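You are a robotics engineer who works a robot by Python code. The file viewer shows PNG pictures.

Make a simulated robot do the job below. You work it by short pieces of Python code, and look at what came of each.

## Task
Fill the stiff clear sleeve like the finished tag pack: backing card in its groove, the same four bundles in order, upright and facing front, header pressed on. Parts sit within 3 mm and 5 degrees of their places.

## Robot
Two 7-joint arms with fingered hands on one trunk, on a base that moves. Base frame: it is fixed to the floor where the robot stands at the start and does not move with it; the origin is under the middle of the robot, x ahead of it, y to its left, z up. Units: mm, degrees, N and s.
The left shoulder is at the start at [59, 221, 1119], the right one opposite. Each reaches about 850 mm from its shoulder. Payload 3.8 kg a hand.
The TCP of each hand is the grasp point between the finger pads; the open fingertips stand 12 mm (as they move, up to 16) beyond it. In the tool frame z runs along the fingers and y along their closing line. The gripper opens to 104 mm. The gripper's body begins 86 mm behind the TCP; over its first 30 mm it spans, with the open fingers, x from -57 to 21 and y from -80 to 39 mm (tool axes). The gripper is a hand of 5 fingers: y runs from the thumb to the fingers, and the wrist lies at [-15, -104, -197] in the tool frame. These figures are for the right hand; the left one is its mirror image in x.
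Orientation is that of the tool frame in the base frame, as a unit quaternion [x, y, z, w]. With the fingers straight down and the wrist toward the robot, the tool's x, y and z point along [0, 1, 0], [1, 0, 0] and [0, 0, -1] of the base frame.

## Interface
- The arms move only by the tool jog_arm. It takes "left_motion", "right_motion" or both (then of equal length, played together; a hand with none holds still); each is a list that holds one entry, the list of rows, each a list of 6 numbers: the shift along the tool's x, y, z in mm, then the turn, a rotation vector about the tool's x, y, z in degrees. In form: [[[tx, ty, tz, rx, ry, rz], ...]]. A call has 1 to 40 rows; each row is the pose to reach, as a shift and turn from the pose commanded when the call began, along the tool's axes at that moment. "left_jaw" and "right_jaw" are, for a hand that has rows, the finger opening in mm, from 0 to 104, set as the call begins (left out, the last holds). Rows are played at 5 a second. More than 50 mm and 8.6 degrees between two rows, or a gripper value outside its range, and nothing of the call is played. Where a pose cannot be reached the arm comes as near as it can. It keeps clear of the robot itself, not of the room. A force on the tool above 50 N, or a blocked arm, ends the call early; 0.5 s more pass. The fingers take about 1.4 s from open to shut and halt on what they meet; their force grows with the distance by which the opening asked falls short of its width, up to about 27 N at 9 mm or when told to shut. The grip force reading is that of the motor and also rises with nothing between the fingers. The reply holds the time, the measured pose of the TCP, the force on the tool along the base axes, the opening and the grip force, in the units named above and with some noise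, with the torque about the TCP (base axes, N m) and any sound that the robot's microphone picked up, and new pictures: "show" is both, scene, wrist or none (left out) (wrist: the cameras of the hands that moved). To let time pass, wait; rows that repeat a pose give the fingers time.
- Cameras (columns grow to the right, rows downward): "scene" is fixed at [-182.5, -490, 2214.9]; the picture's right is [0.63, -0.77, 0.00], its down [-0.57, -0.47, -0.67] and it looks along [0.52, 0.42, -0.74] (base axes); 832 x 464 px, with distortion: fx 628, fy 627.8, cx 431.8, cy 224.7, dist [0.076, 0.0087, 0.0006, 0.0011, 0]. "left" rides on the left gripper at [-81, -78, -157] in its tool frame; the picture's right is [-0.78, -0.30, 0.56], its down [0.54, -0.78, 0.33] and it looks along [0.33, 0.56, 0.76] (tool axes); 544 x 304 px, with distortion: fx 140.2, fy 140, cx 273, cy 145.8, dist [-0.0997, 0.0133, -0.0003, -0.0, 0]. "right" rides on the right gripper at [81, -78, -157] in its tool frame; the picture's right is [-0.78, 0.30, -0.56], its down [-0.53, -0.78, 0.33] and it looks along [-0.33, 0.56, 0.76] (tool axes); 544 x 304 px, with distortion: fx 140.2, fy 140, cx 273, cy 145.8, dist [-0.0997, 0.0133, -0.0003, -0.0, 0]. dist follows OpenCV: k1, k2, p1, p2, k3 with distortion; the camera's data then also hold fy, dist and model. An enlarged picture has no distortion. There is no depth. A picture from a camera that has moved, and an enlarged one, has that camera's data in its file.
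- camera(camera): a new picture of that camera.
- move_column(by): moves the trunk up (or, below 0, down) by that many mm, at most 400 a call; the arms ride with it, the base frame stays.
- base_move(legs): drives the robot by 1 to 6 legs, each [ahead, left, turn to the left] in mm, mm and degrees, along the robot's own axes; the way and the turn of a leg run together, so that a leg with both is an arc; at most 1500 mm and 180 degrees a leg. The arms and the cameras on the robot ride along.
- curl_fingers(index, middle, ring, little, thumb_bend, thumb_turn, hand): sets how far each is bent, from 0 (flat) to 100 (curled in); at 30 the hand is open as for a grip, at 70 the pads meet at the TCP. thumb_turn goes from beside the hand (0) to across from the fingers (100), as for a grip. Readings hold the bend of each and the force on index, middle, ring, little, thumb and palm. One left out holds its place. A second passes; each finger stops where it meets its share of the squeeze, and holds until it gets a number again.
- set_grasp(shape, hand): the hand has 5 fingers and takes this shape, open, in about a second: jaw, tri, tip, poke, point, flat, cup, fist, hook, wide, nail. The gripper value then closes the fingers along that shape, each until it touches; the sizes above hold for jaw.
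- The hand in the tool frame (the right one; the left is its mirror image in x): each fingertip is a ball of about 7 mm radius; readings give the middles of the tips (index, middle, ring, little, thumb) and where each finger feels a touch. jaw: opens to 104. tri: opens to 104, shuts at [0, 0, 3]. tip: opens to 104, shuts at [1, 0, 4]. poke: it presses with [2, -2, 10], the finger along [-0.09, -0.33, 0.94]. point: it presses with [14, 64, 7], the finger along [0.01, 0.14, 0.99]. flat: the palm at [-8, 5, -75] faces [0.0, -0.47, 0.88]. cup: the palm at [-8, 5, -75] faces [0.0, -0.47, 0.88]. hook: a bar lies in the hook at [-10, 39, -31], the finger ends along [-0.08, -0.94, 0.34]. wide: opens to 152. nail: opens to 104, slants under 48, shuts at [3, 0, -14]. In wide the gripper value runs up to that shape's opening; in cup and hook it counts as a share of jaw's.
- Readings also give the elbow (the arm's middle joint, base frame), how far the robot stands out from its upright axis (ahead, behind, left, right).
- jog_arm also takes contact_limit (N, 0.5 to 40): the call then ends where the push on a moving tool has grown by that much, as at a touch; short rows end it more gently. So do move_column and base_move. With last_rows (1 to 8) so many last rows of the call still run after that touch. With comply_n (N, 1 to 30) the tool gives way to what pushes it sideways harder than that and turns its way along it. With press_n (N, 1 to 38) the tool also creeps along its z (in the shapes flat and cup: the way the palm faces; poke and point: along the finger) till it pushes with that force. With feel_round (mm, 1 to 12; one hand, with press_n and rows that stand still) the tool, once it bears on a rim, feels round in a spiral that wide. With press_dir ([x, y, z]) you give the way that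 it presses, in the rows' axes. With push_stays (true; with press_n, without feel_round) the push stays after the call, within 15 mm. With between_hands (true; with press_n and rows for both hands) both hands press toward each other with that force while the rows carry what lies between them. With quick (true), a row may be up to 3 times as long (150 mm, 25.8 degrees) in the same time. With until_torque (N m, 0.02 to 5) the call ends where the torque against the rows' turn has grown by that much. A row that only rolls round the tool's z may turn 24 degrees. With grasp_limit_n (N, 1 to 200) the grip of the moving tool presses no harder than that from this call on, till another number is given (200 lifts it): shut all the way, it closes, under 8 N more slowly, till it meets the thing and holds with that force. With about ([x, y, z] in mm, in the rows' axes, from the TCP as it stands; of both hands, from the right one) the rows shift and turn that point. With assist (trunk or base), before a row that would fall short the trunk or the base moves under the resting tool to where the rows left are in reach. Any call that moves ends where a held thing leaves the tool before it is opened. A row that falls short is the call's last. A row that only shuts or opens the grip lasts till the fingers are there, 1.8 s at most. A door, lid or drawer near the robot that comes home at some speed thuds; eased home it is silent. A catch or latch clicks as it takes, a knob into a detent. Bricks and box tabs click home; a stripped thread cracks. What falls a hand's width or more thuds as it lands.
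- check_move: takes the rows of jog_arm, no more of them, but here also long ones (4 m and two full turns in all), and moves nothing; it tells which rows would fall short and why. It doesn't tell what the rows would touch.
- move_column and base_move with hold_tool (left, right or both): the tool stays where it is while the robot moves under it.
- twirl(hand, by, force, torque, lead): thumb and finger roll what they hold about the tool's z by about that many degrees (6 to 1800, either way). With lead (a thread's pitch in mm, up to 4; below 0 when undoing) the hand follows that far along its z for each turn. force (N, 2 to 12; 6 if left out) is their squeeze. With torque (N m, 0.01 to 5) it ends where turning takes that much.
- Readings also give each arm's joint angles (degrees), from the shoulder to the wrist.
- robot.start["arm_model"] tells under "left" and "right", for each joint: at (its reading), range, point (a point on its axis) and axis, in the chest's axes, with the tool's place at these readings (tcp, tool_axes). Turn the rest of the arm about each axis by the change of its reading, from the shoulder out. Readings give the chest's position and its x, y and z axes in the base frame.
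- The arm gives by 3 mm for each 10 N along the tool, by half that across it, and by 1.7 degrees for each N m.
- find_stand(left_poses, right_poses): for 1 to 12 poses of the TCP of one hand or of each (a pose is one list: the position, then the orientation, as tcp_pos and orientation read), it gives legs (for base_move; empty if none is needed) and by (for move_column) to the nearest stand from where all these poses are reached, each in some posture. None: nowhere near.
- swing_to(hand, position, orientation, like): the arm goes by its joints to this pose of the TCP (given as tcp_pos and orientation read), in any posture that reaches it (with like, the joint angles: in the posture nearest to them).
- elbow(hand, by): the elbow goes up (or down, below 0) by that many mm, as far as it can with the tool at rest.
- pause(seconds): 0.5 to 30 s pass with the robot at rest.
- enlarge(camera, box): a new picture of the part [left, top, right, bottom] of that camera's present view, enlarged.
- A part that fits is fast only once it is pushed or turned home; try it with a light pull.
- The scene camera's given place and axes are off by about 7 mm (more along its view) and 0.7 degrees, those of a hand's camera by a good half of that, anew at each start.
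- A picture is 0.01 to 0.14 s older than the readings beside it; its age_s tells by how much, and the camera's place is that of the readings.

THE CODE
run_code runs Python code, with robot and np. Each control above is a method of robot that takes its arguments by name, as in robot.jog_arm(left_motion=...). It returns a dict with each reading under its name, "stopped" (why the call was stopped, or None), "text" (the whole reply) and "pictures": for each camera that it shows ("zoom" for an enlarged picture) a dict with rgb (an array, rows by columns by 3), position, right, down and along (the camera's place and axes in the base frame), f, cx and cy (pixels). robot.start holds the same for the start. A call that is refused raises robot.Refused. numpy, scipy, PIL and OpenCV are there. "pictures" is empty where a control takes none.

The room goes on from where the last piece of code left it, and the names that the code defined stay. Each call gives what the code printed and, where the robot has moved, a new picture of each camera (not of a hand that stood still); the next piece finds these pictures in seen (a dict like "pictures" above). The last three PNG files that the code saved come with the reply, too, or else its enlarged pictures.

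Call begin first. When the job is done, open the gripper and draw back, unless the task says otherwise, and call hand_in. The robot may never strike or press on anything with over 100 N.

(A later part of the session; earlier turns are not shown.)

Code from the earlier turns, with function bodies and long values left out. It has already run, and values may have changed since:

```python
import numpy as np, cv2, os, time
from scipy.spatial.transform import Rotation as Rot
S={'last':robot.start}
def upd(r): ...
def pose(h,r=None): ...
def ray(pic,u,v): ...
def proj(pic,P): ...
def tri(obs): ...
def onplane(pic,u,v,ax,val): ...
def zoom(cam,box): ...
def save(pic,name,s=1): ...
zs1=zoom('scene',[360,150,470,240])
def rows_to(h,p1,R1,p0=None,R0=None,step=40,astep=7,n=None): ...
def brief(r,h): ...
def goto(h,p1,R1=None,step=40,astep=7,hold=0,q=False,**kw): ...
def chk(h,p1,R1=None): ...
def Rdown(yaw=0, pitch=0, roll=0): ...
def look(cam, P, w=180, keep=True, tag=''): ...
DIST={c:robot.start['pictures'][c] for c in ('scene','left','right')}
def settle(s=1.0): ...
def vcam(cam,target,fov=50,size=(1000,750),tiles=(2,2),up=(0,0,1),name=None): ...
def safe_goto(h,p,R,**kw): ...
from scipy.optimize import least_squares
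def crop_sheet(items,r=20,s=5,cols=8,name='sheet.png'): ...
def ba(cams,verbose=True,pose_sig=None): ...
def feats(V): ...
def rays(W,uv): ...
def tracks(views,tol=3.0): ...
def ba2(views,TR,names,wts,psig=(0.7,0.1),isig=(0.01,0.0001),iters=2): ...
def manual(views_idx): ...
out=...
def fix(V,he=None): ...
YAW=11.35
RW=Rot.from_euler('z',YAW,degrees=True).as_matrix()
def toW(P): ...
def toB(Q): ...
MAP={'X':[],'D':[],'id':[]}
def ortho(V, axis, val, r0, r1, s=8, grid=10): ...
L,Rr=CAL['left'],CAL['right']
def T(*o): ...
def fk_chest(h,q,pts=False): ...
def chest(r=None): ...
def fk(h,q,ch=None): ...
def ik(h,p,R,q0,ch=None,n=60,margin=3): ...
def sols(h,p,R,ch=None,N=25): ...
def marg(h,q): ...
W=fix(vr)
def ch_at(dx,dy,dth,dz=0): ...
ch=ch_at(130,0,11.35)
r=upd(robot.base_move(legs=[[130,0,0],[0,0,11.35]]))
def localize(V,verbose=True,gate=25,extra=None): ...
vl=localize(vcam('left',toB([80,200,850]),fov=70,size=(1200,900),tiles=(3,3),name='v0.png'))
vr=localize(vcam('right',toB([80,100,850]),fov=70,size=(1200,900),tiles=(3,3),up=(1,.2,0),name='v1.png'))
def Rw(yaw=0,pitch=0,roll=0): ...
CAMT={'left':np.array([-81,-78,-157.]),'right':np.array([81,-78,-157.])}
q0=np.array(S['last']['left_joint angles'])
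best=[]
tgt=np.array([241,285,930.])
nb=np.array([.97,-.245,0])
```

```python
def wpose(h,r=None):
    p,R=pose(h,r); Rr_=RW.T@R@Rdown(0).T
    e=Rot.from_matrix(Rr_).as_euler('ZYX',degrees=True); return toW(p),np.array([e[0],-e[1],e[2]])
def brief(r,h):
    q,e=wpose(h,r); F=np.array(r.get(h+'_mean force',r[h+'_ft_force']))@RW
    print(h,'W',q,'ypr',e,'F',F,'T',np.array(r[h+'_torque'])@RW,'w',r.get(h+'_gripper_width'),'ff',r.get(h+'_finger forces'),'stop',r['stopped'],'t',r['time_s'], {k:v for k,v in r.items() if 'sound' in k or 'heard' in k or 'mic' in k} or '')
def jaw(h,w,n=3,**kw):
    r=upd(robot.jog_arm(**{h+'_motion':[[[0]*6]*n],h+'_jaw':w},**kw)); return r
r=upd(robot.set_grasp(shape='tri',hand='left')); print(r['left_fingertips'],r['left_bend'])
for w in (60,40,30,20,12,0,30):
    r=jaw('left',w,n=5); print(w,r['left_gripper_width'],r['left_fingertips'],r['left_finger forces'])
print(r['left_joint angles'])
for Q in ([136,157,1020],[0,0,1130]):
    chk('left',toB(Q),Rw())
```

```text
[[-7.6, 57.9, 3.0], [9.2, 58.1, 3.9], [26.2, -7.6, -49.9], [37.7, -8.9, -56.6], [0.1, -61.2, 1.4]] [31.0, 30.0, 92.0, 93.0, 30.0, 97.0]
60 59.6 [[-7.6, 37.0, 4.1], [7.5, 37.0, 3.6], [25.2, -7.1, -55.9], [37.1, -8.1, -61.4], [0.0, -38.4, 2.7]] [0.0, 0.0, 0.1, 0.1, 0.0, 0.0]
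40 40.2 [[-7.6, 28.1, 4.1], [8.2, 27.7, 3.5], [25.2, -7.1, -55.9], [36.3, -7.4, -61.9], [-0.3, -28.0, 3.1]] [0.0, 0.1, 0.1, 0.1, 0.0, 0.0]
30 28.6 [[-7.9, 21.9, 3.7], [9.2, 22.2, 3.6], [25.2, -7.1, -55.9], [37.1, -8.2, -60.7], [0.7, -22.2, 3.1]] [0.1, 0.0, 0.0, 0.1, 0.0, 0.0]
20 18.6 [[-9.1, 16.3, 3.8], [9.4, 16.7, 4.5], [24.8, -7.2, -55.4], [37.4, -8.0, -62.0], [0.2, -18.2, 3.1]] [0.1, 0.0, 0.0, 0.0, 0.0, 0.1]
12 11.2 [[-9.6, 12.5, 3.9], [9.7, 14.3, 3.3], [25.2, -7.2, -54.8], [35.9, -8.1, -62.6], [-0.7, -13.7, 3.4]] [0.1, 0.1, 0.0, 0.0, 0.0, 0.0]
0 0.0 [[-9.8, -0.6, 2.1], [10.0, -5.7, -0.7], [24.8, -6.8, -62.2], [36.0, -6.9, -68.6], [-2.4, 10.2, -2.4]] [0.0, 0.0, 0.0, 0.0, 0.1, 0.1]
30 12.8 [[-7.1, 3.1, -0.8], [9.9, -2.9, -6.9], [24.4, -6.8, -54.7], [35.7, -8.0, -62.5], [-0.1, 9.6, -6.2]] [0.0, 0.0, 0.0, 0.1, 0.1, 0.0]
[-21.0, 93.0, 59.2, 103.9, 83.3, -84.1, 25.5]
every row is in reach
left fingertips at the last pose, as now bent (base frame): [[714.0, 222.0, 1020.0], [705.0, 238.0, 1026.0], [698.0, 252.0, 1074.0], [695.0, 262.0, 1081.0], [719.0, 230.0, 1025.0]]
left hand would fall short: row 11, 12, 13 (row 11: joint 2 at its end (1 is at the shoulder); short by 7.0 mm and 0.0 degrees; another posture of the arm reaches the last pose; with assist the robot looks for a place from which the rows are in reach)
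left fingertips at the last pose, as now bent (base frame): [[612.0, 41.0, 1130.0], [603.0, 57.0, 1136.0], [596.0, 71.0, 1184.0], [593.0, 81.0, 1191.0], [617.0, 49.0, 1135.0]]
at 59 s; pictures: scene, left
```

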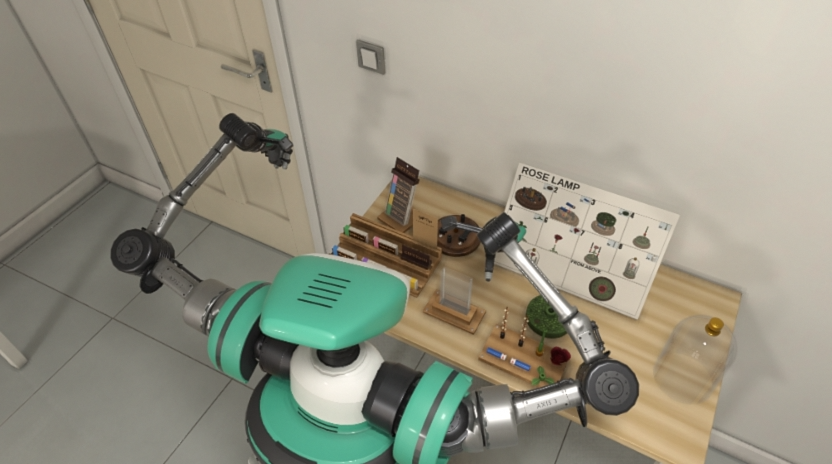

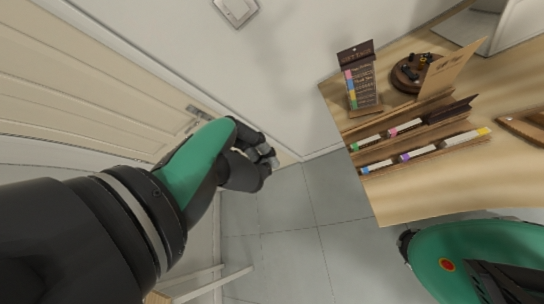

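```python
r=jaw('left',104,n=10); print(r['left_gripper_width'],r['left_fingertips'],r['left_finger forces'],r['left_bend'])
r=jaw('left',36,n=10); print(r['left_gripper_width'],r['left_fingertips'],r['left_finger forces'],r['left_bend'])
```

```text
102.6 [[-8.8, 57.9, 2.7], [9.0, 57.8, 4.3], [24.4, -6.8, -54.7], [35.7, -8.0, -62.5], [-0.3, -59.9, 1.6]] [0.0, 0.1, 0.0, 0.1, 0.0, 0.0] [30.0, 30.0, 95.0, 96.0, 31.0, 97.0]
34.6 [[-8.3, 25.0, 2.9], [9.8, 25.1, 4.6], [24.4, -6.8, -54.7], [36.4, -8.2, -62.0], [-0.6, -25.5, 2.9]] [0.0, 0.0, 0.0, 0.0, 0.1, 0.0] [56.0, 56.0, 95.0, 96.0, 57.0, 100.0]
at 69 s; pictures: scene, left
```

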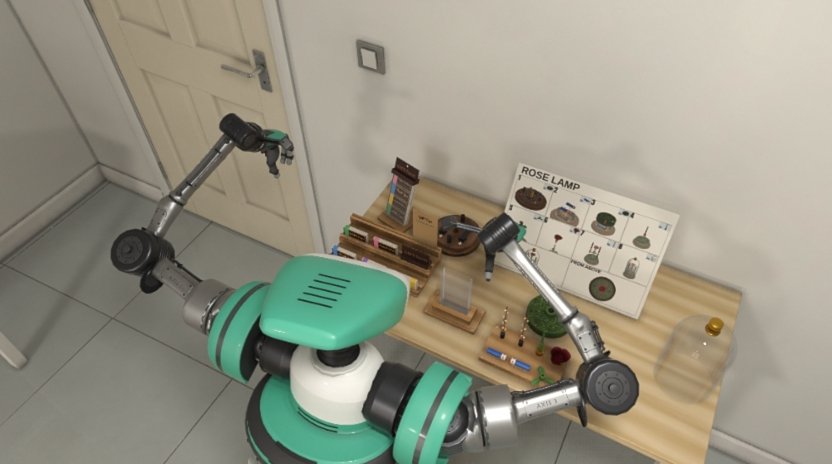

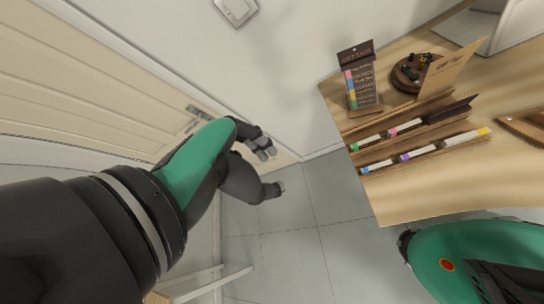

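```python
def quat(R): return Rot.from_matrix(R).as_quat().tolist()
p=toB([-10,420,1110]); q,e=ik('left',p,Rw(),[85,60,-50,110,60,-85,40]); print(q,e)
r=upd(robot.swing_to(hand='left',position=p.tolist(),orientation=quat(Rw()),like=[float(x) for x in q])); brief(r,'left'); print(r['left_joint angles'],r['left_elbow'])
for Q in ([136,157,1020],[0,0,1130],[80,351,856],[15,351,835]):
    chk('left',toB(Q),Rw())
```

```text
[ 82.51  83.82 -40.3  112.91  83.83 -88.23  26.84] 0.03658327079862609
left W [  -9.    420.06 1114.1 ] ypr [0.26 0.27 0.22] F [ 0.14 -0.33  1.7 ] T [0.01 0.09 0.  ] w 34.5 ff [0.0, 0.0, 0.0, 0.0, 0.0, 0.0] stop None t 72.4 
[-42.2, 95.3, 86.7, 111.9, 88.5, -86.8, 27.1] [137.9, 519.0, 1140.4]
every row is in reach
left fingertips at the last pose, as now bent (base frame): [[734.0, 224.0, 1012.0], [731.0, 240.0, 1012.0], [697.0, 250.0, 1071.0], [694.0, 261.0, 1077.0], [683.0, 222.0, 1013.0]]
left hand would fall short: row 10, 11 (row 10: joint 2 at its end (1 is at the shoulder); short by 41.0 mm and 0.0 degrees; another posture of the arm reaches the last pose; with assist the robot looks for a place from which the rows are in reach)
left fingertips at the last pose, as now bent (base frame): [[632.0, 44.0, 1123.0], [628.0, 61.0, 1123.0], [594.0, 71.0, 1182.0], [591.0, 81.0, 1188.0], [580.0, 42.0, 1125.0]]
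every row is in reach
left fingertips at the last pose, as now bent (base frame): [[641.0, 403.0, 848.0], [638.0, 419.0, 848.0], [604.0, 429.0, 907.0], [601.0, 440.0, 913.0], [590.0, 401.0, 849.0]]
every row is in reach
left fingertips at the last pose, as now bent (base frame): [[578.0, 390.0, 827.0], [574.0, 407.0, 827.0], [540.0, 416.0, 886.0], [537.0, 427.0, 892.0], [526.0, 388.0, 828.0]]
at 72 s; pictures: scene, right, left
```

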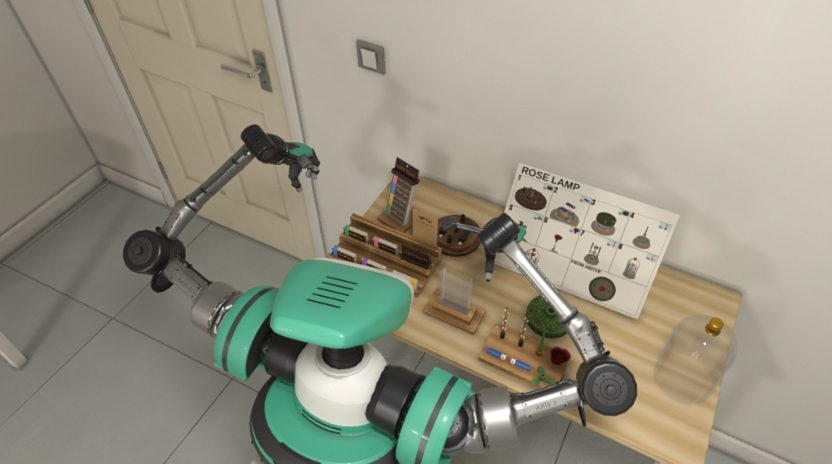

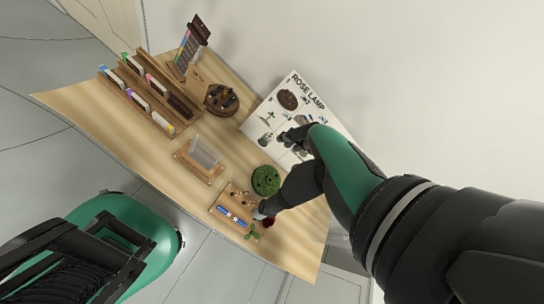

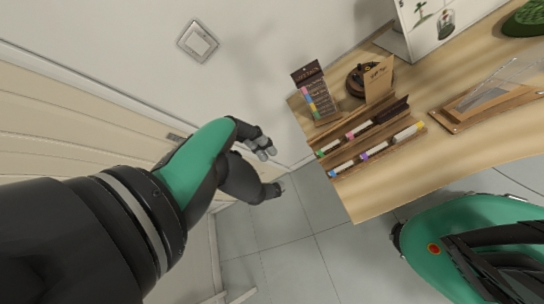

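```python
p=toB([30,260,1130]); q,e=ik('left',p,Rw(),[110,45,-75,100,68,-90,55]); print(q,e)
r=upd(robot.swing_to(hand='left',position=p.tolist(),orientation=quat(Rw()),like=[float(x) for x in q])); brief(r,'left'); print(r['left_joint angles'],r['left_elbow'])
for Q in ([136,157,1020],[0,0,1130],[80,351,856],[15,351,835]):
    print(robot.check_move(left_motion=[rows_to('left',toB(Q),Rw())])['text'].split('\n')[0])
```

```text
[114.39  58.43 -67.87 110.2   79.43 -95.87  48.88] 0.31325700835604964
left W [  30.29  259.08 1130.1 ] ypr [-0.07 -0.    0.  ] F [0.41 0.02 0.3 ] T [ 0.03  0.01 -0.01] w 34.5 ff [0.1, 0.0, 0.0, 0.0, 0.1, 0.0] stop None t 77.4 
[-29.4, 121.6, 70.4, 109.7, 93.5, -79.6, 49.8] [221.0, 480.9, 1235.8]
every row is in reach
left hand would fall short: row 5, 6, 7 (row 5: joint 2 at its end (1 is at the shoulder); short by 13.0 mm and 0.0 degrees; another posture of the arm reaches the last pose; with assist the robot looks for a place from which the rows are in reach)
every row is in reach
every row is in reach
at 77 s; pictures: scene, right, left
```

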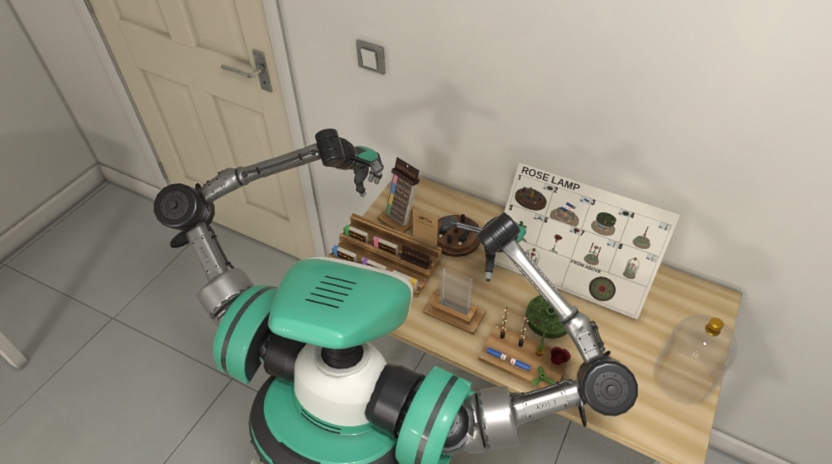

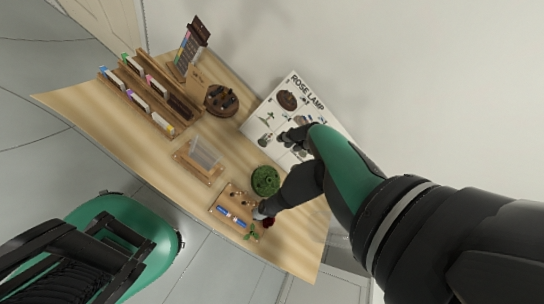

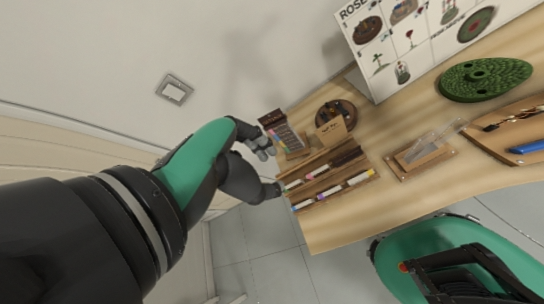

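```python
r=safe_goto('right',toB([-120,-330,1130]),Rw(0))
r=upd(robot.move_column(by=80)); brief(r,'left'); brief(r,'right'); print(r['chest position'],r['left_joint angles'])
p=toB([-20,30,1190]); q,e=ik('left',p,Rw(),[115,16,-80,99,71,-95,78]); print(q,e)
try:
    r=upd(robot.swing_to(hand='left',position=p.tolist(),orientation=quat(Rw()),like=[float(x) for x in q])); brief(r,'left'); print(r['left_joint angles'],r['left_elbow'])
except robot.Refused as e: print(e)
for Q in ([136,157,1020],[0,0,1130],[80,351,856],[15,351,835]):
    print(robot.check_move(left_motion=[rows_to('left',toB(Q),Rw())])['text'].split('\n')[0])
```

```text
right W [-120.21 -330.64 1131.3 ] ypr [0.26 0.18 0.14] F [-0.67 -0.27 -0.4 ] T [ 0.01 -0.01  0.  ] w 103.7 ff [0.0, 0.1, 0.1, 0.1, 0.1, 0.0] stop None t 79.3 
left W [  30.7   260.62 1209.  ] ypr [-0.07 -0.34 -0.13] F [-0.18  0.65  0.4 ] T [0.   0.02 0.02] w 34.5 ff [0.0, 0.1, 0.0, 0.0, 0.0, 0.1] stop None t 80.8 
right W [-120.11 -328.11 1210.1 ] ypr [-0.23 -0.    0.  ] F [0.47 0.31 0.1 ] T [ 0.01  0.02 -0.01] w 103.7 ff [0.0, 0.0, 0.0, 0.0, 0.0, 0.1] stop None t 80.8 
[128.0, 0.2, 1196.6] [-17.3, 132.9, 43.6, 105.0, 105.6, -63.6, 45.8]
[115.24  22.91 -77.74 102.93  75.63 -98.57  77.24] 0.015538864831164999
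left W [ -19.12   29.2  1189.3 ] ypr [ 0.26  0.07 -0.09] F [0.12 0.59 0.3 ] T [0.   0.01 0.  ] w 34.5 ff [0.0, 0.1, 0.0, 0.1, 0.0, 0.0] stop None t 85.4 
[112.6, 22.4, -75.4, 103.0, 73.5, -100.5, 76.9] [363.7, 357.7, 1282.7]
every row is in reach
every row is in reach
every row is in reach
every row is in reach
at 85 s; pictures: scene, right, left
```

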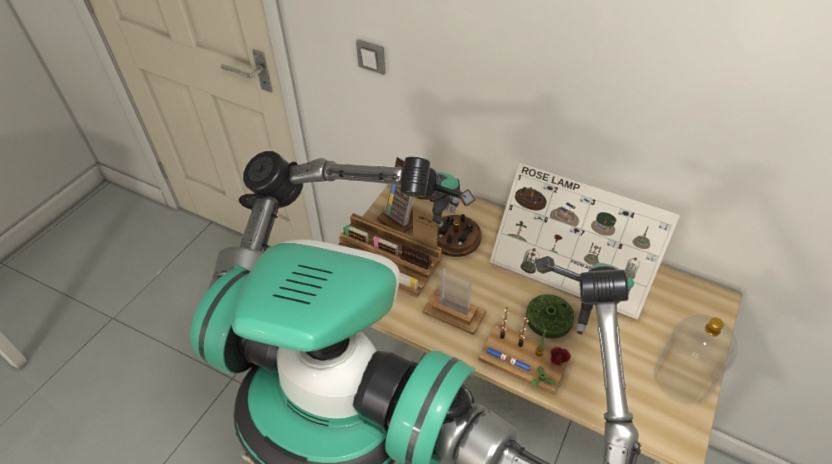

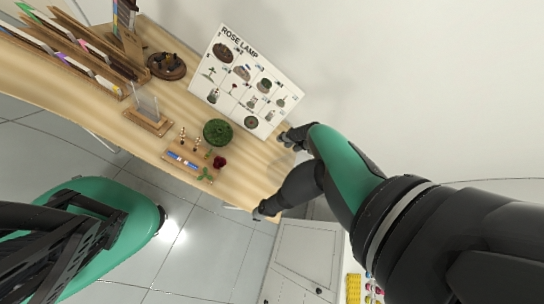

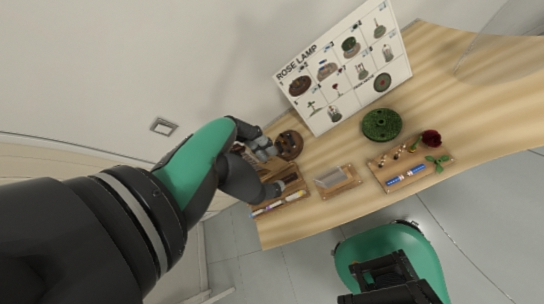

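```python
qr=np.array(S['last']['right_joint angles']); print(qr)
RC={h:np.array([DIST[h]['right'],DIST[h]['down'],DIST[h]['along']]).T for h in ('left','right')}
RC={h:pose(h,robot.start)[1].T@RC[h] for h in RC}
def campic(h,p,R):
    Rc=R@RC[h]; return dict(DIST[h],position=p+R@CAMT[h],right=Rc[:,0],down=Rc[:,1],along=Rc[:,2])
for yw in (45,60,75):
  for pit in (30,45,60):
    for ro in (0,-25,25):
        R=Rw(yw,pit,ro); p=toB([0,-190,1040])-R@CAMT['right']
        px=proj(campic('right',p,R),toB([[0,0,961],[0,0,1060],[0,0,810]]))
        q,e=ik('right',p,R,qr)
        print(yw,pit,ro,toW(p).round(0),px.round(0).tolist(),q.round(0),round(e,1),round(marg('right',q)))
print('stems',T((Rr[0],1117,358),(vr,1180,508)))
```

```text
[  74.6  102.9  -30.4  123.1  -79.7   86.1 -153.8]
45 30 0 [ 161. -144.  943.] [[94.0, 47.0], [46.0, -222.0], [87.0, 157.0]] [ 114.   44. -144.   81. -129.  -24. -128.] 0.0 3
45 30 -25 [ 185. -203.  985.] [[-10453.0, -9204.0], [-372653.0, -991757.0], [-2931.0, -588.0]] [  79.   63.  -86.   93. -130.   11. -169.] 0.2 3
45 30 25 [115. -85. 926.] [[167.0, 117.0], [169.0, 20.0], [173.0, 200.0]] [ 106.   39. -141.   71. -141.  -44. -102.] 0.0 6
45 45 0 [ 175. -130.  984.] [[53.0, 80.0], [94.0, -53.0], [-16.0, 217.0]] [ 102.   52. -125.   81. -126.  -28. -140.] 0.0 22
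45 45 -25 [ 192. -196. 1019.] [[-153386.0, -89277.0], [-55582.0, -92575.0], [-1414175.0, -57402.0]] [  56.   61.  -58.   93. -156.    3. -150.] 0.0 8
45 45 25 [132. -68. 970.] [[151.0, 148.0], [168.0, 60.0], [143.0, 242.0]] [ 102.   39. -136.   70. -130.  -51. -116.] 0.1 11
45 60 0 [ 181. -124. 1029.] [[-77.0, 110.0], [81.0, 4.0], [-4427.0, 1998.0]] [  80.   56.  -94.   80. -135.  -32. -142.] 0.1 29
45 60 -25 [ 193. -195. 1054.] [[-3246918869904.0, -1198040330796.0], [-66511.0, -74595.0], [152630.0, -18454.0]] [  36.   52.  -33.   92. -160.   -5. -154.] 0.0 4
45 60 25 [ 141.  -59. 1019.] [[128.0, 180.0], [161.0, 93.0], [75.0, 316.0]] [  90.   44. -114.   68. -137.  -55. -121.] 0.2 27
60 30 0 [ 143. -104.  943.] [[158.0, 73.0], [199.0, -23.0], [132.0, 159.0]] [ 110.   40. -140.   74. -147.  -36. -116.] 0.0 7
60 30 -25 [ 182. -155.  985.] [[64.0, -46.0], [129.0, -319.0], [-38.0, 77.0]] [ 119.   47. -142.   86. -116.  -18. -162.] 0.0 5
60 30 25 [ 84. -59. 926.] [[210.0, 121.0], [222.0, 38.0], [203.0, 196.0]] [ 103.   34. -139.   65. -151.  -57.  -98.] 0.2 8
60 45 0 [153. -87. 984.] [[131.0, 108.0], [178.0, 23.0], [91.0, 204.0]] [ 109.   40. -141.   74. -127.  -46. -133.] 0.0 6
60 45 -25 [ 187. -146. 1019.] [[-94.0, -56.0], [102.0, -143.0], [-1905.0, 126.0]] [  96.   58. -111.   86. -129.  -19. -160.] 0.2 12
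60 45 25 [ 96. -38. 970.] [[196.0, 154.0], [215.0, 78.0], [180.0, 238.0]] [ 102.   33. -140.   63. -136.  -65. -111.] 0.1 7
60 60 0 [ 158.  -79. 1029.] [[96.0, 144.0], [155.0, 61.0], [-101.0, 332.0]] [  85.   49. -101.   73. -147.  -45. -128.] 0.2 17
60 60 -25 [ 187. -145. 1054.] [[-1556.0, -393.0], [33.0, -98.0], [-3021380.0, 522075.0]] [  65.   58.  -71.   85. -145.  -23. -153.] 0.3 19
60 60 25 [ 102.  -27. 1019.] [[177.0, 189.0], [205.0, 113.0], [144.0, 293.0]] [  86.   40. -108.   62. -152.  -65. -110.] 0.2 12
75 30 0 [116. -70. 943.] [[201.0, 94.0], [245.0, 19.0], [166.0, 166.0]] [ 108.   36. -138.   68. -156.  -49. -114.] 0.0 8
75 30 -25 [ 166. -109.  985.] [[154.0, 36.0], [233.0, -31.0], [82.0, 113.0]] [ 118.   41. -144.   80. -134.  -31. -146.] 0.0 3
75 30 25 [ 47. -41. 926.] [[246.0, 128.0], [265.0, 53.0], [230.0, 198.0]] [ 102.   28. -141.   60. -155.  -70.  -99.] 0.1 6
75 45 0 [121. -50. 984.] [[177.0, 128.0], [220.0, 58.0], [135.0, 209.0]] [ 108.   34. -143.   67. -134.  -59. -127.] 0.1 4
75 45 -25 [ 169.  -99. 1019.] [[110.0, 68.0], [191.0, 2.0], [-37.0, 164.0]] [ 109.   47. -132.   79. -130.  -38. -150.] 0.2 15
75 45 25 [ 53. -18. 970.] [[233.0, 162.0], [254.0, 93.0], [211.0, 240.0]] [ 100.   29. -137.   59. -145.  -76. -107.] 0.2 10
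75 60 0 [ 124.  -42. 1029.] [[149.0, 164.0], [197.0, 93.0], [81.0, 273.0]] [  99.   39. -127.   66. -135.  -63. -129.] 0.0 20
75 60 -25 [ 169.  -98. 1054.] [[45.0, 103.0], [149.0, 33.0], [-3812.0, 1200.0]] [  85.   53.  -98.   78. -143.  -40. -144.] 0.0 21
75 60 25 [  56.   -6. 1019.] [[217.0, 198.0], [243.0, 128.0], [184.0, 294.0]] [  96.   31. -128.   58. -141.  -81. -112.] 0.2 19
stems (array([ -20.34, -145.46,  947.99]), array([0.19, 0.19]))
at 85 s; pictures: none, as the robot has not moved
```

```python
Q=toW(MAP['X']); m=(Q[:,1]<-20)&(Q[:,0]>205)&(Q[:,2]>840)
A=np.c_[Q[m,1],Q[m,2]-800,np.ones(m.sum())]; co=np.linalg.lstsq(A,Q[m,0],rcond=None)[0]; print('poster u =',co,m.sum(),'u at z 990:',co@[-100,190,1])
ROBS=Rw(56,42); POBS=toB([0,-190,1055])-ROBS@CAMT['right']; print(toW(POBS))
r=safe_goto('right',toB([80,-220,1150]),Rw(25,35),right_jaw=40); print(r['right_joint angles'])
r=safe_goto('right',POBS+[0,0,60],ROBS); 
if r: print(r['right_joint angles'],r['right_elbow'])
```

```text
poster u = [ -0.01   0.58 193.03] 986 u at z 990: 304.20003661545843
[ 158.31 -100.15  990.52]
right W [  77.69 -219.21 1150.3 ] ypr [24.9  34.92  0.09] F [0.67 0.78 0.7 ] T [ 0.    0.02 -0.02] w 39.7 ff [0.0, 0.0, 0.0, 0.0, 0.0, 0.0] stop None t 87.2 
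[63.0, 83.1, -46.1, 116.3, -100.7, 31.1, -167.0]
NOT OK [ 783.11  -19.4  1050.52] right hand would fall short: row 1, 2, 3, 4, 5 (row 1: joint 7 at its end (1 is at the shoulder); short by 18.0 mm and 3.0 degrees; another posture of the arm reaches the last pose; with assist the robot looks for a place from which the rows are in reach)
right fingertips at the last pose, as now bent (base frame): [[787.0, 3.0, 1065.0], [803.0, -3.0, 1065.0], [817.0, -11.0, 1068.0], [828.0, -23.0, 1079.0], [777.0, -38.0, 1029.0]]
at 87 s; pictures: scene, right
```

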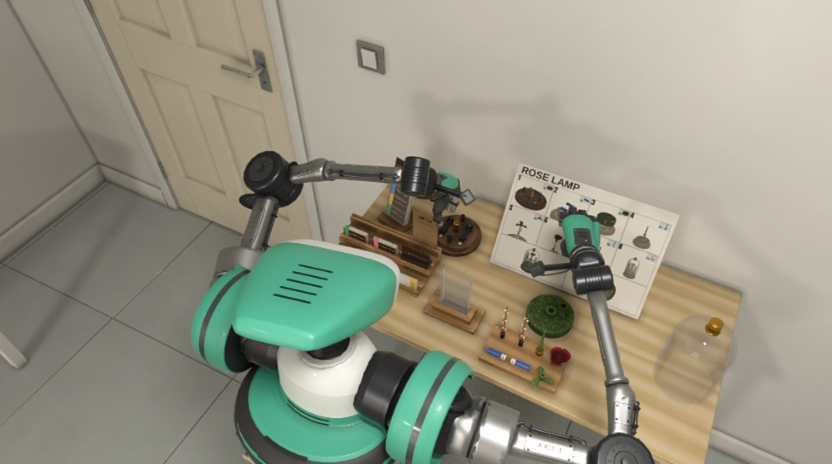

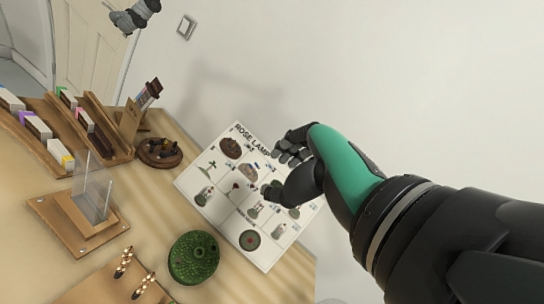

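```python
r=safe_goto('left',toB([60,220,1130]),Rw()); print(r['left_joint angles'])
o=sols('right',POBS,ROBS,N=40)
o.sort(key=lambda q:-marg('right',q))
for q in o[:8]: print(q.round(0),round(marg('right',q)))
p=toB([90,-190,1160])
q,e=ik('right',p,ROBS,o[0]); print(q,e)
```

```text
left W [  58.78  219.6  1130.7 ] ypr [-0.15 -0.    0.  ] F [-0.06  0.22  0.1 ] T [0.   0.   0.04] w 34.5 ff [0.0, 0.0, 0.1, 0.0, 0.0, 0.1] stop None t 89.0 
[101.2, 51.7, -75.0, 106.5, 69.3, -85.7, 52.9]
[ 47.  41. -35.  77. -63.  44. 114.] 58
[ 84.  53. -95.  77.  -0.  31.  79.] 52
[ 47.  41. -35.  77. 117. -44. -66.] 47
[ 49.  43. -39.  77. 121. -42. -68.] 43
[ 39.  20.  -4.  77.  86. -64. -61.] 43
[  91.   52. -105.   77.   12.   31.   72.] 42
[  92.   52. -107.   77.   14.   31.   70.] 40
[ 53.  45. -45.  77. 128. -39. -70.] 36
[ 51.88  62.21 -25.85  92.52 -55.89  52.81 131.48] 0.2687960470898655
at 89 s; pictures: scene, left
```

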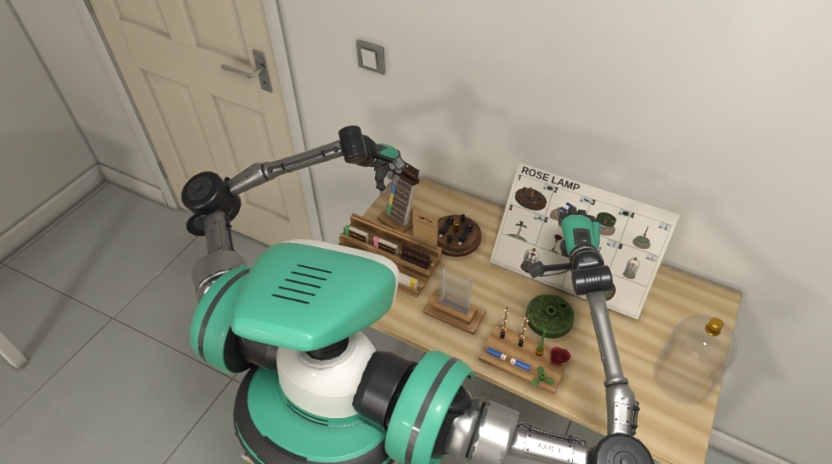

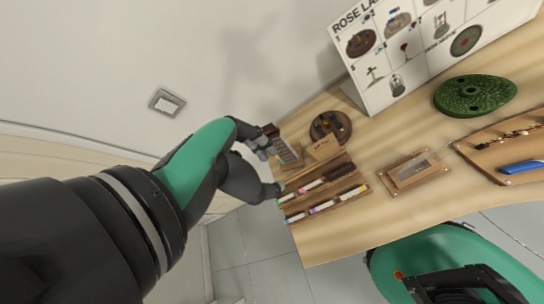

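```python
r=safe_goto('right',toB([-40,-290,1240]),Rw(15,35)); 
if r: print(r['right_joint angles'])
p=toB([10,-230,1240])
for like in ([70,70,-60,105,-20,40,100],[70,70,-60,105,140,-40,-70]):
    q,e=ik('right',p,ROBS,like); print(q,e)
    try:
        r=upd(robot.swing_to(hand='right',position=p.tolist(),orientation=quat(ROBS),like=[float(x) for x in q])); brief(r,'right'); print(r['right_joint angles'],r['right_elbow']); break
    except robot.Refused as e: print(e)
print(robot.check_move(right_motion=[rows_to('right',POBS,ROBS)])['text'])
```

```text
right W [ -37.97 -290.85 1239.4 ] ypr [15.28 35.24 -0.14] F [ 0.14 -0.33  0.5 ] T [0.   0.   0.03] w 39.8 ff [0.0, 0.0, 0.0, 0.0, 0.1, 0.0] stop None t 91.2 
[75.7, 114.0, -45.5, 129.6, -77.9, 33.1, -168.4]
[ 82.05  86.87 -55.85 101.79 -30.85  50.88 128.2 ] 0.062011747478156125
right W [  10.41 -230.69 1240.8 ] ypr [56.16 41.97 -0.26] F [-1.2   0.65  0.2 ] T [ 0.   -0.03 -0.01] w 39.8 ff [0.0, 0.1, 0.0, 0.1, 0.0, 0.0] stop None t 97.5 
[71.3, 86.5, -44.7, 101.8, -31.9, 51.2, 128.6] [308.3, -486.0, 1197.6]
every row is in reach
right fingertips at the last pose, as now bent (base frame): [[785.0, 5.0, 1005.0], [801.0, -2.0, 1005.0], [815.0, -10.0, 1008.0], [826.0, -21.0, 1019.0], [774.0, -36.0, 969.0]]
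at 98 s; pictures: scene, right
```

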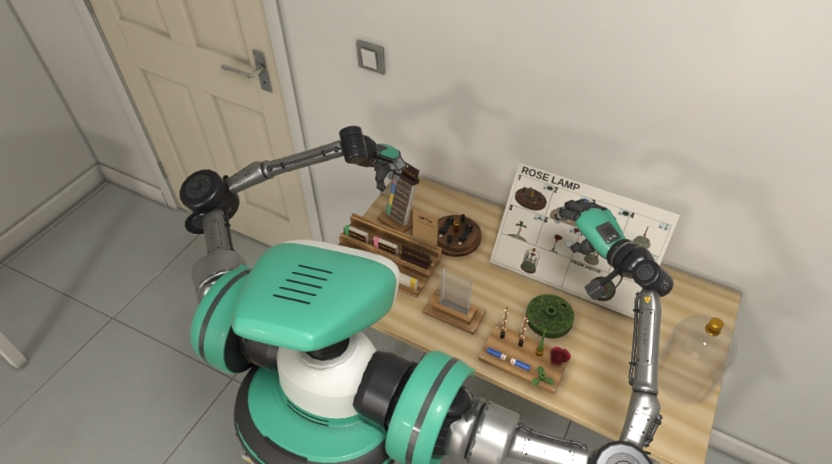

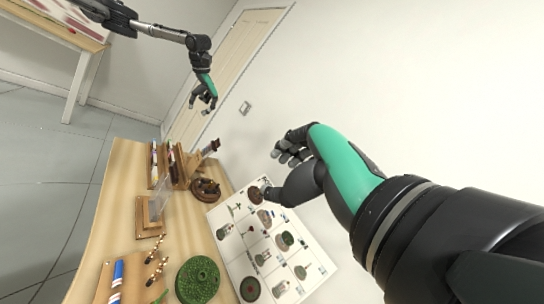

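```python
r=safe_goto('right',POBS+[0,0,70],ROBS); r=goto('right',POBS,ROBS,step=20,contact_limit=5); print(r['right_joint angles'],toW(r['right_elbow']))
r=safe_goto('left',toB([135.8,157,1010]),Rw(),step=25); settle(1.5)
o1=localize(vcam('right',toB([80,100,930]),fov=65,size=(1200,900),tiles=(3,3),name='v0.png'))
l1=localize(vcam('left',toB([100,150,850]),fov=75,size=(1200,900),tiles=(3,3),up=(1,.2,0),name='v1.png'))
```

```text
right W [ 154.94  -99.06 1058.5 ] ypr [56.16 41.97 -0.26] F [0.24 0.67 0.2 ] T [ 0.02 -0.    0.02] w 39.8 ff [0.1, 0.0, 0.0, 0.0, 0.1, 0.0] stop None t 99.5 
right W [159.26 -99.93 992.  ] ypr [55.85 42.28  0.41] F [ 0.22 -0.45  0.3 ] T [-0.04 -0.    0.  ] w 39.8 ff [0.1, 0.1, 0.0, 0.1, 0.0, 0.0] stop None t 102.6 
[57.6, 47.5, -53.3, 76.4, -44.1, 37.0, 105.8] [-260.05 -372.33 1076.8 ]
left W [ 136.06  157.98 1010.2 ] ypr [-0.15 -0.    0.  ] F [-0.41  0.49  0.  ] T [ 0.    0.01 -0.01] w 34.5 ff [0.0, 0.0, 0.0, 0.0, 0.1, 0.0] stop None t 104.8 
loc right n 6 / 18 med 0.22 dP(W) [-1.85 -2.35  0.94] dR(W) [ 0.02 -0.14 -0.09] sd [0.98 0.84 1.   0.12 0.15 0.1 ]
loc left n 27 / 73 med 0.62 dP(W) [-1.39  0.33  0.7 ] dR(W) [ 0.06 -0.07  0.06] sd [0.35 0.33 0.26 0.05 0.06 0.04]
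at 106 s; pictures: scene, right, left, v0.png, v1.png
```

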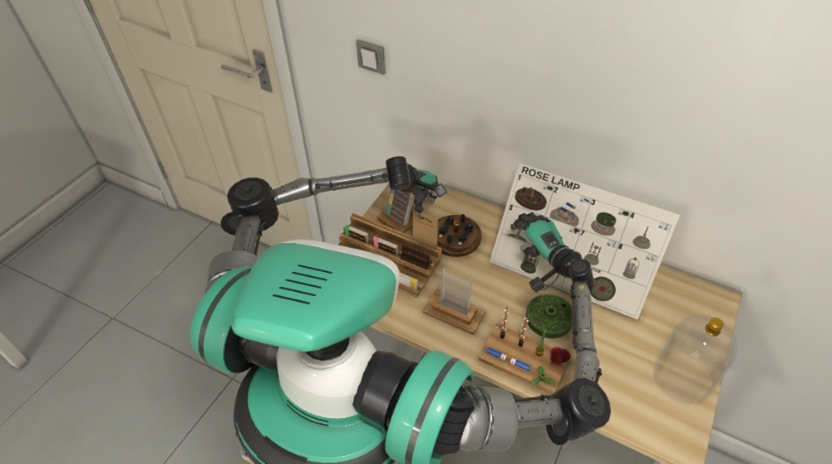

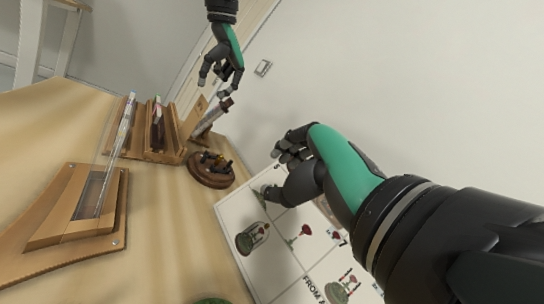

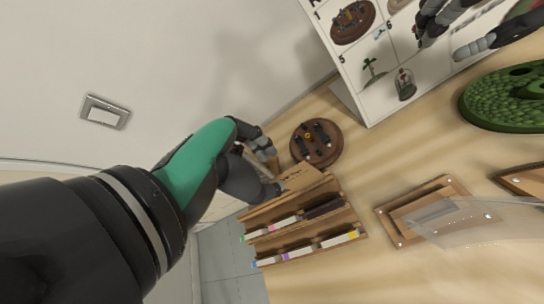

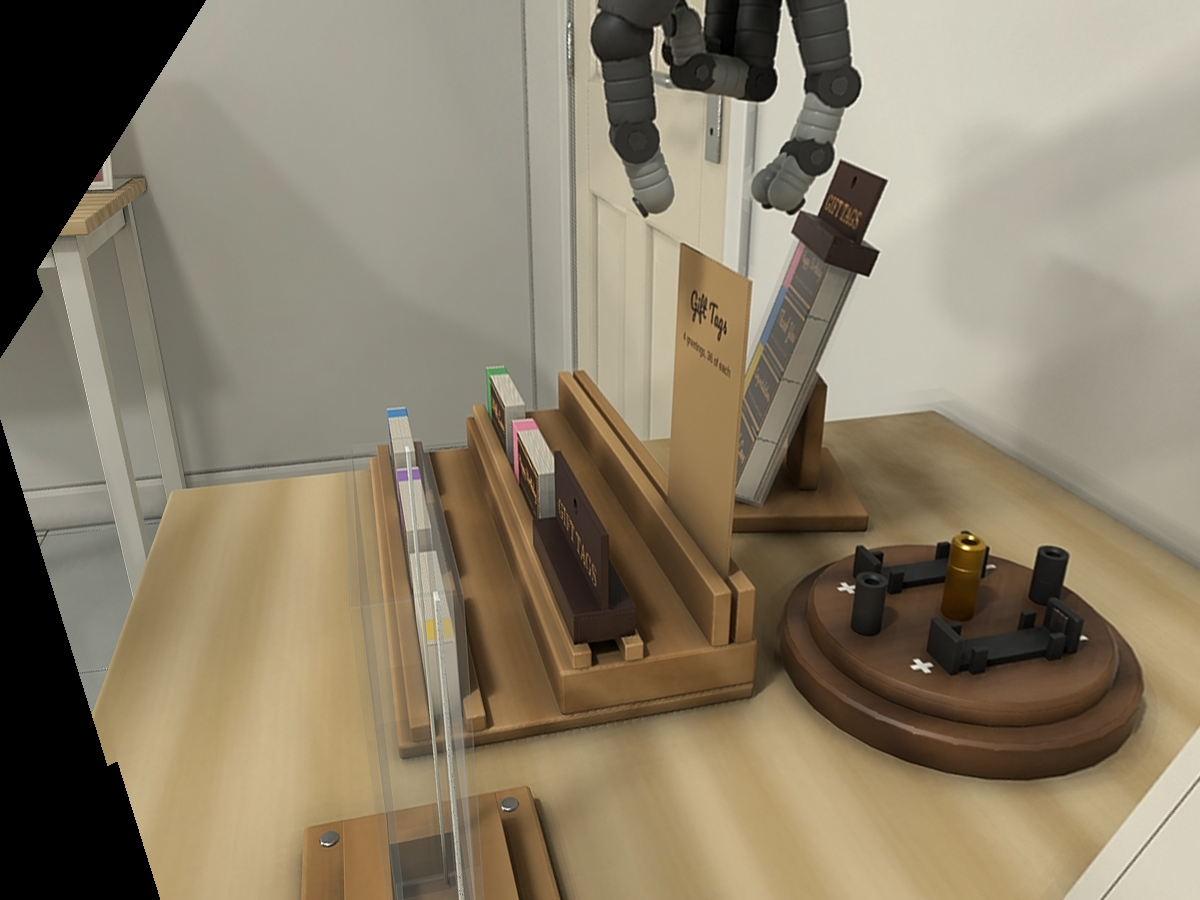

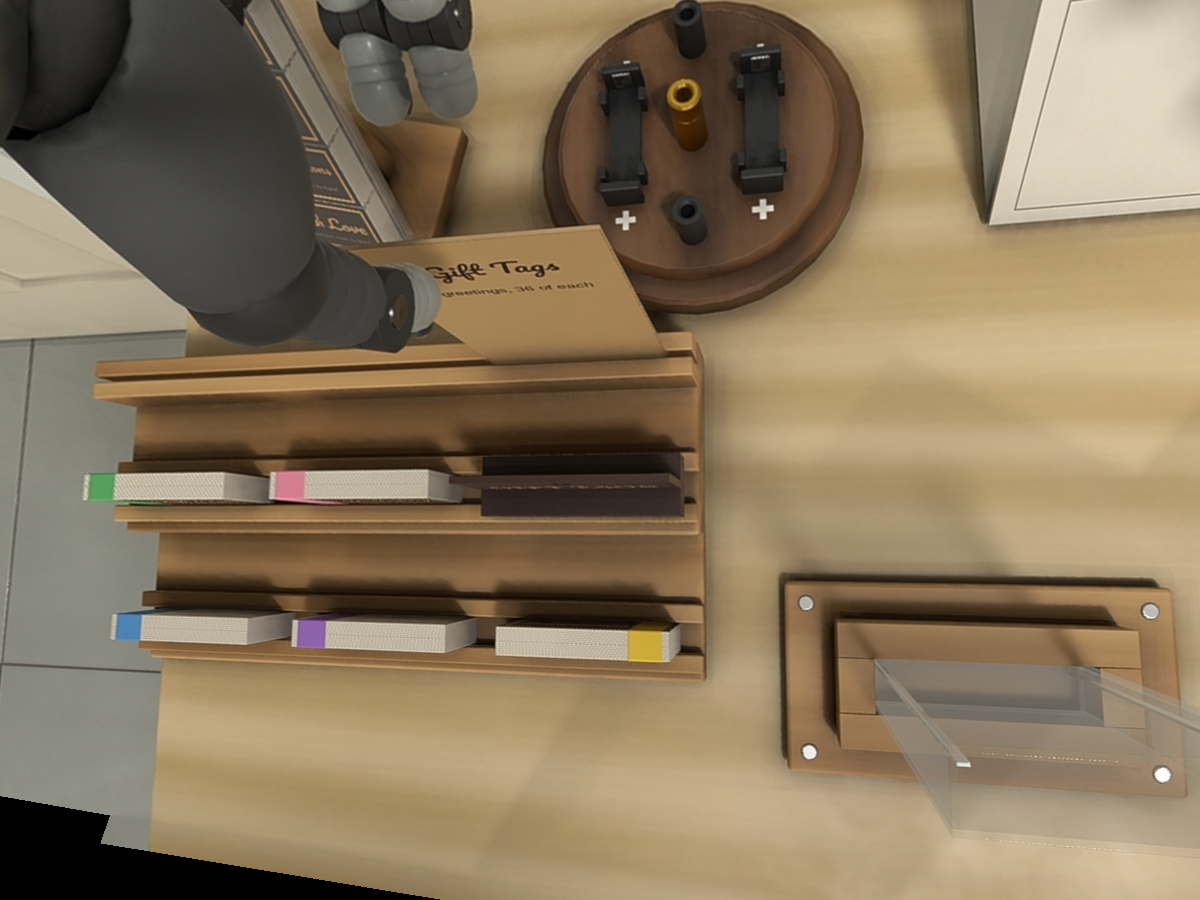

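```python
LM=dict(out)
def locm(V,d,verbose=True,sig=(3,.4)):
    X=np.array([LM[n] for n in d]); uv=np.array(list(d.values()),float)
    def res(p):
        V['Pv']=p; return np.r_[((proj(fix(V),X)-uv)*780/V['f']*1.5).ravel(),p/np.array([sig[0]]*3+[sig[1]]*3)]
    s=least_squares(res,np.zeros(6),loss='soft_l1'); V['Pv']=s.x
    if verbose: print('locm',V['cam'],'dP(W)',s.x[:3]@RW,'dR(W)',s.x[3:]@RW,{n:e.round(1).tolist() for n,e in zip(d,proj(fix(V),X)-uv)})
    return V
def box_lines(c,half,R=np.eye(3)):
    sg=np.array([[i,j,k] for i in(-1,1) for j in(-1,1) for k in(-1,1)]); P=np.array(c)+(sg*np.array(half))@R.T
    return [(P[a],P[b]) for a in range(8) for b in range(a) if (sg[a]!=sg[b]).sum()==1]
SC=np.array([-0.2,-0.25,0])
def rect(u0,u1,v0,v1,z): 
    P=[np.array(p,float) for p in [(u0,v0,z),(u1,v0,z),(u1,v1,z),(u0,v1,z)]]; return [(P[i],P[(i+1)%4]) for i in range(4)]
MOUTH=rect(-10.5,10.2,-40.5,40,961)+rect(-8.6,8.2,-38.5,38,961)
def draw(V,lines=(),tips=None,col=(255,0,0),im=None):
    W=fix(V); im=V['rgb'].copy() if im is None else im
    for a,b in lines:
        p=proj(W,toB([a,b]))
        if abs(p).max()<1e4: cv2.line(im,tuple((p[0]*16).round().astype(int)),tuple((p[1]*16).round().astype(int)),col,1,cv2.LINE_AA,4)
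    if tips is not None:
        for t in tips:
            p=proj(W,t)[0]; rr=7*W['f']/((t-W['position'])@W['along'])
            cv2.circle(im,tuple((p*16).round().astype(int)),int(rr*16),(0,255,0),1,cv2.LINE_AA,4)
    return im
def tipsB(h='left',r=None):
    r=r or S['last']; p,R=pose(h,r); return p+np.array(r[h+'_fingertips'])[[0,1,4]]@R.T
locm(o1,dict(BL=(509,804),FL=(329,838),plus=(921,665),ribL=(409,448),ribR=(437,594),brass=(967,540),cTL=(681,243),cTR=(752,281)))
locm(l1,dict(BL=(806,603),FL=(809,751),BR=(1149,611),FR=(1162,774),plus=(763,208),brass=(684,94),poster=(991,225),ribL=(963,764),cTR=(600,225)))
print(toW(tipsB()))
o2=vcam('right',toB([136,157,995]),fov=18,size=(900,800),tiles=(1,1)); o2['Pv']=o1['Pv']
l2=vcam('left',toB([136,157,995]),fov=36,size=(900,800),tiles=(2,2)); l2['Pv']=l1['Pv']
card=box_lines([135.8,156.9,903],[0.4,37.1,75])
save(np.hstack([draw(o2,card,tipsB()),draw(l2,card,tipsB())]),'v0.png')
o3=vcam('right',toB([0,0,961]),fov=20,size=(900,800),tiles=(1,1)); o3['Pv']=o1['Pv']
save(np.hstack([o3['rgb'],draw(o3,MOUTH)]),'v1.png')
```

```text
locm right dP(W) [-2.01 -1.23 -0.72] dR(W) [ 0.13 -0.04 -0.34] {'BL': [0.6, -0.6], 'FL': [-0.3, 0.4], 'plus': [-0.6, -0.9], 'ribL': [-0.8, 0.2], 'ribR': [0.3, -0.1], 'brass': [1.3, 1.6], 'cTL': [1.1, -1.6], 'cTR': [-1.1, 1.3]}
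locm left dP(W) [-0.93  0.32  0.01] dR(W) [ 0.06 -0.06  0.14] {'BL': [-0.1, -0.6], 'FL': [0.1, 1.0], 'BR': [0.6, -0.2], 'FR': [-0.5, 0.7], 'plus': [-0.0, 1.0], 'brass': [-0.4, -0.8], 'poster': [-0.1, -0.9], 'ribL': [-0.1, -0.3], 'cTR': [0.5, 0.4]}
[[ 159.75  150.28 1007.  ]
 [ 159.89  168.38 1005.3 ]
 [ 109.27  158.12 1007.  ]]
at 106 s; pictures: v0.png, v1.png
```

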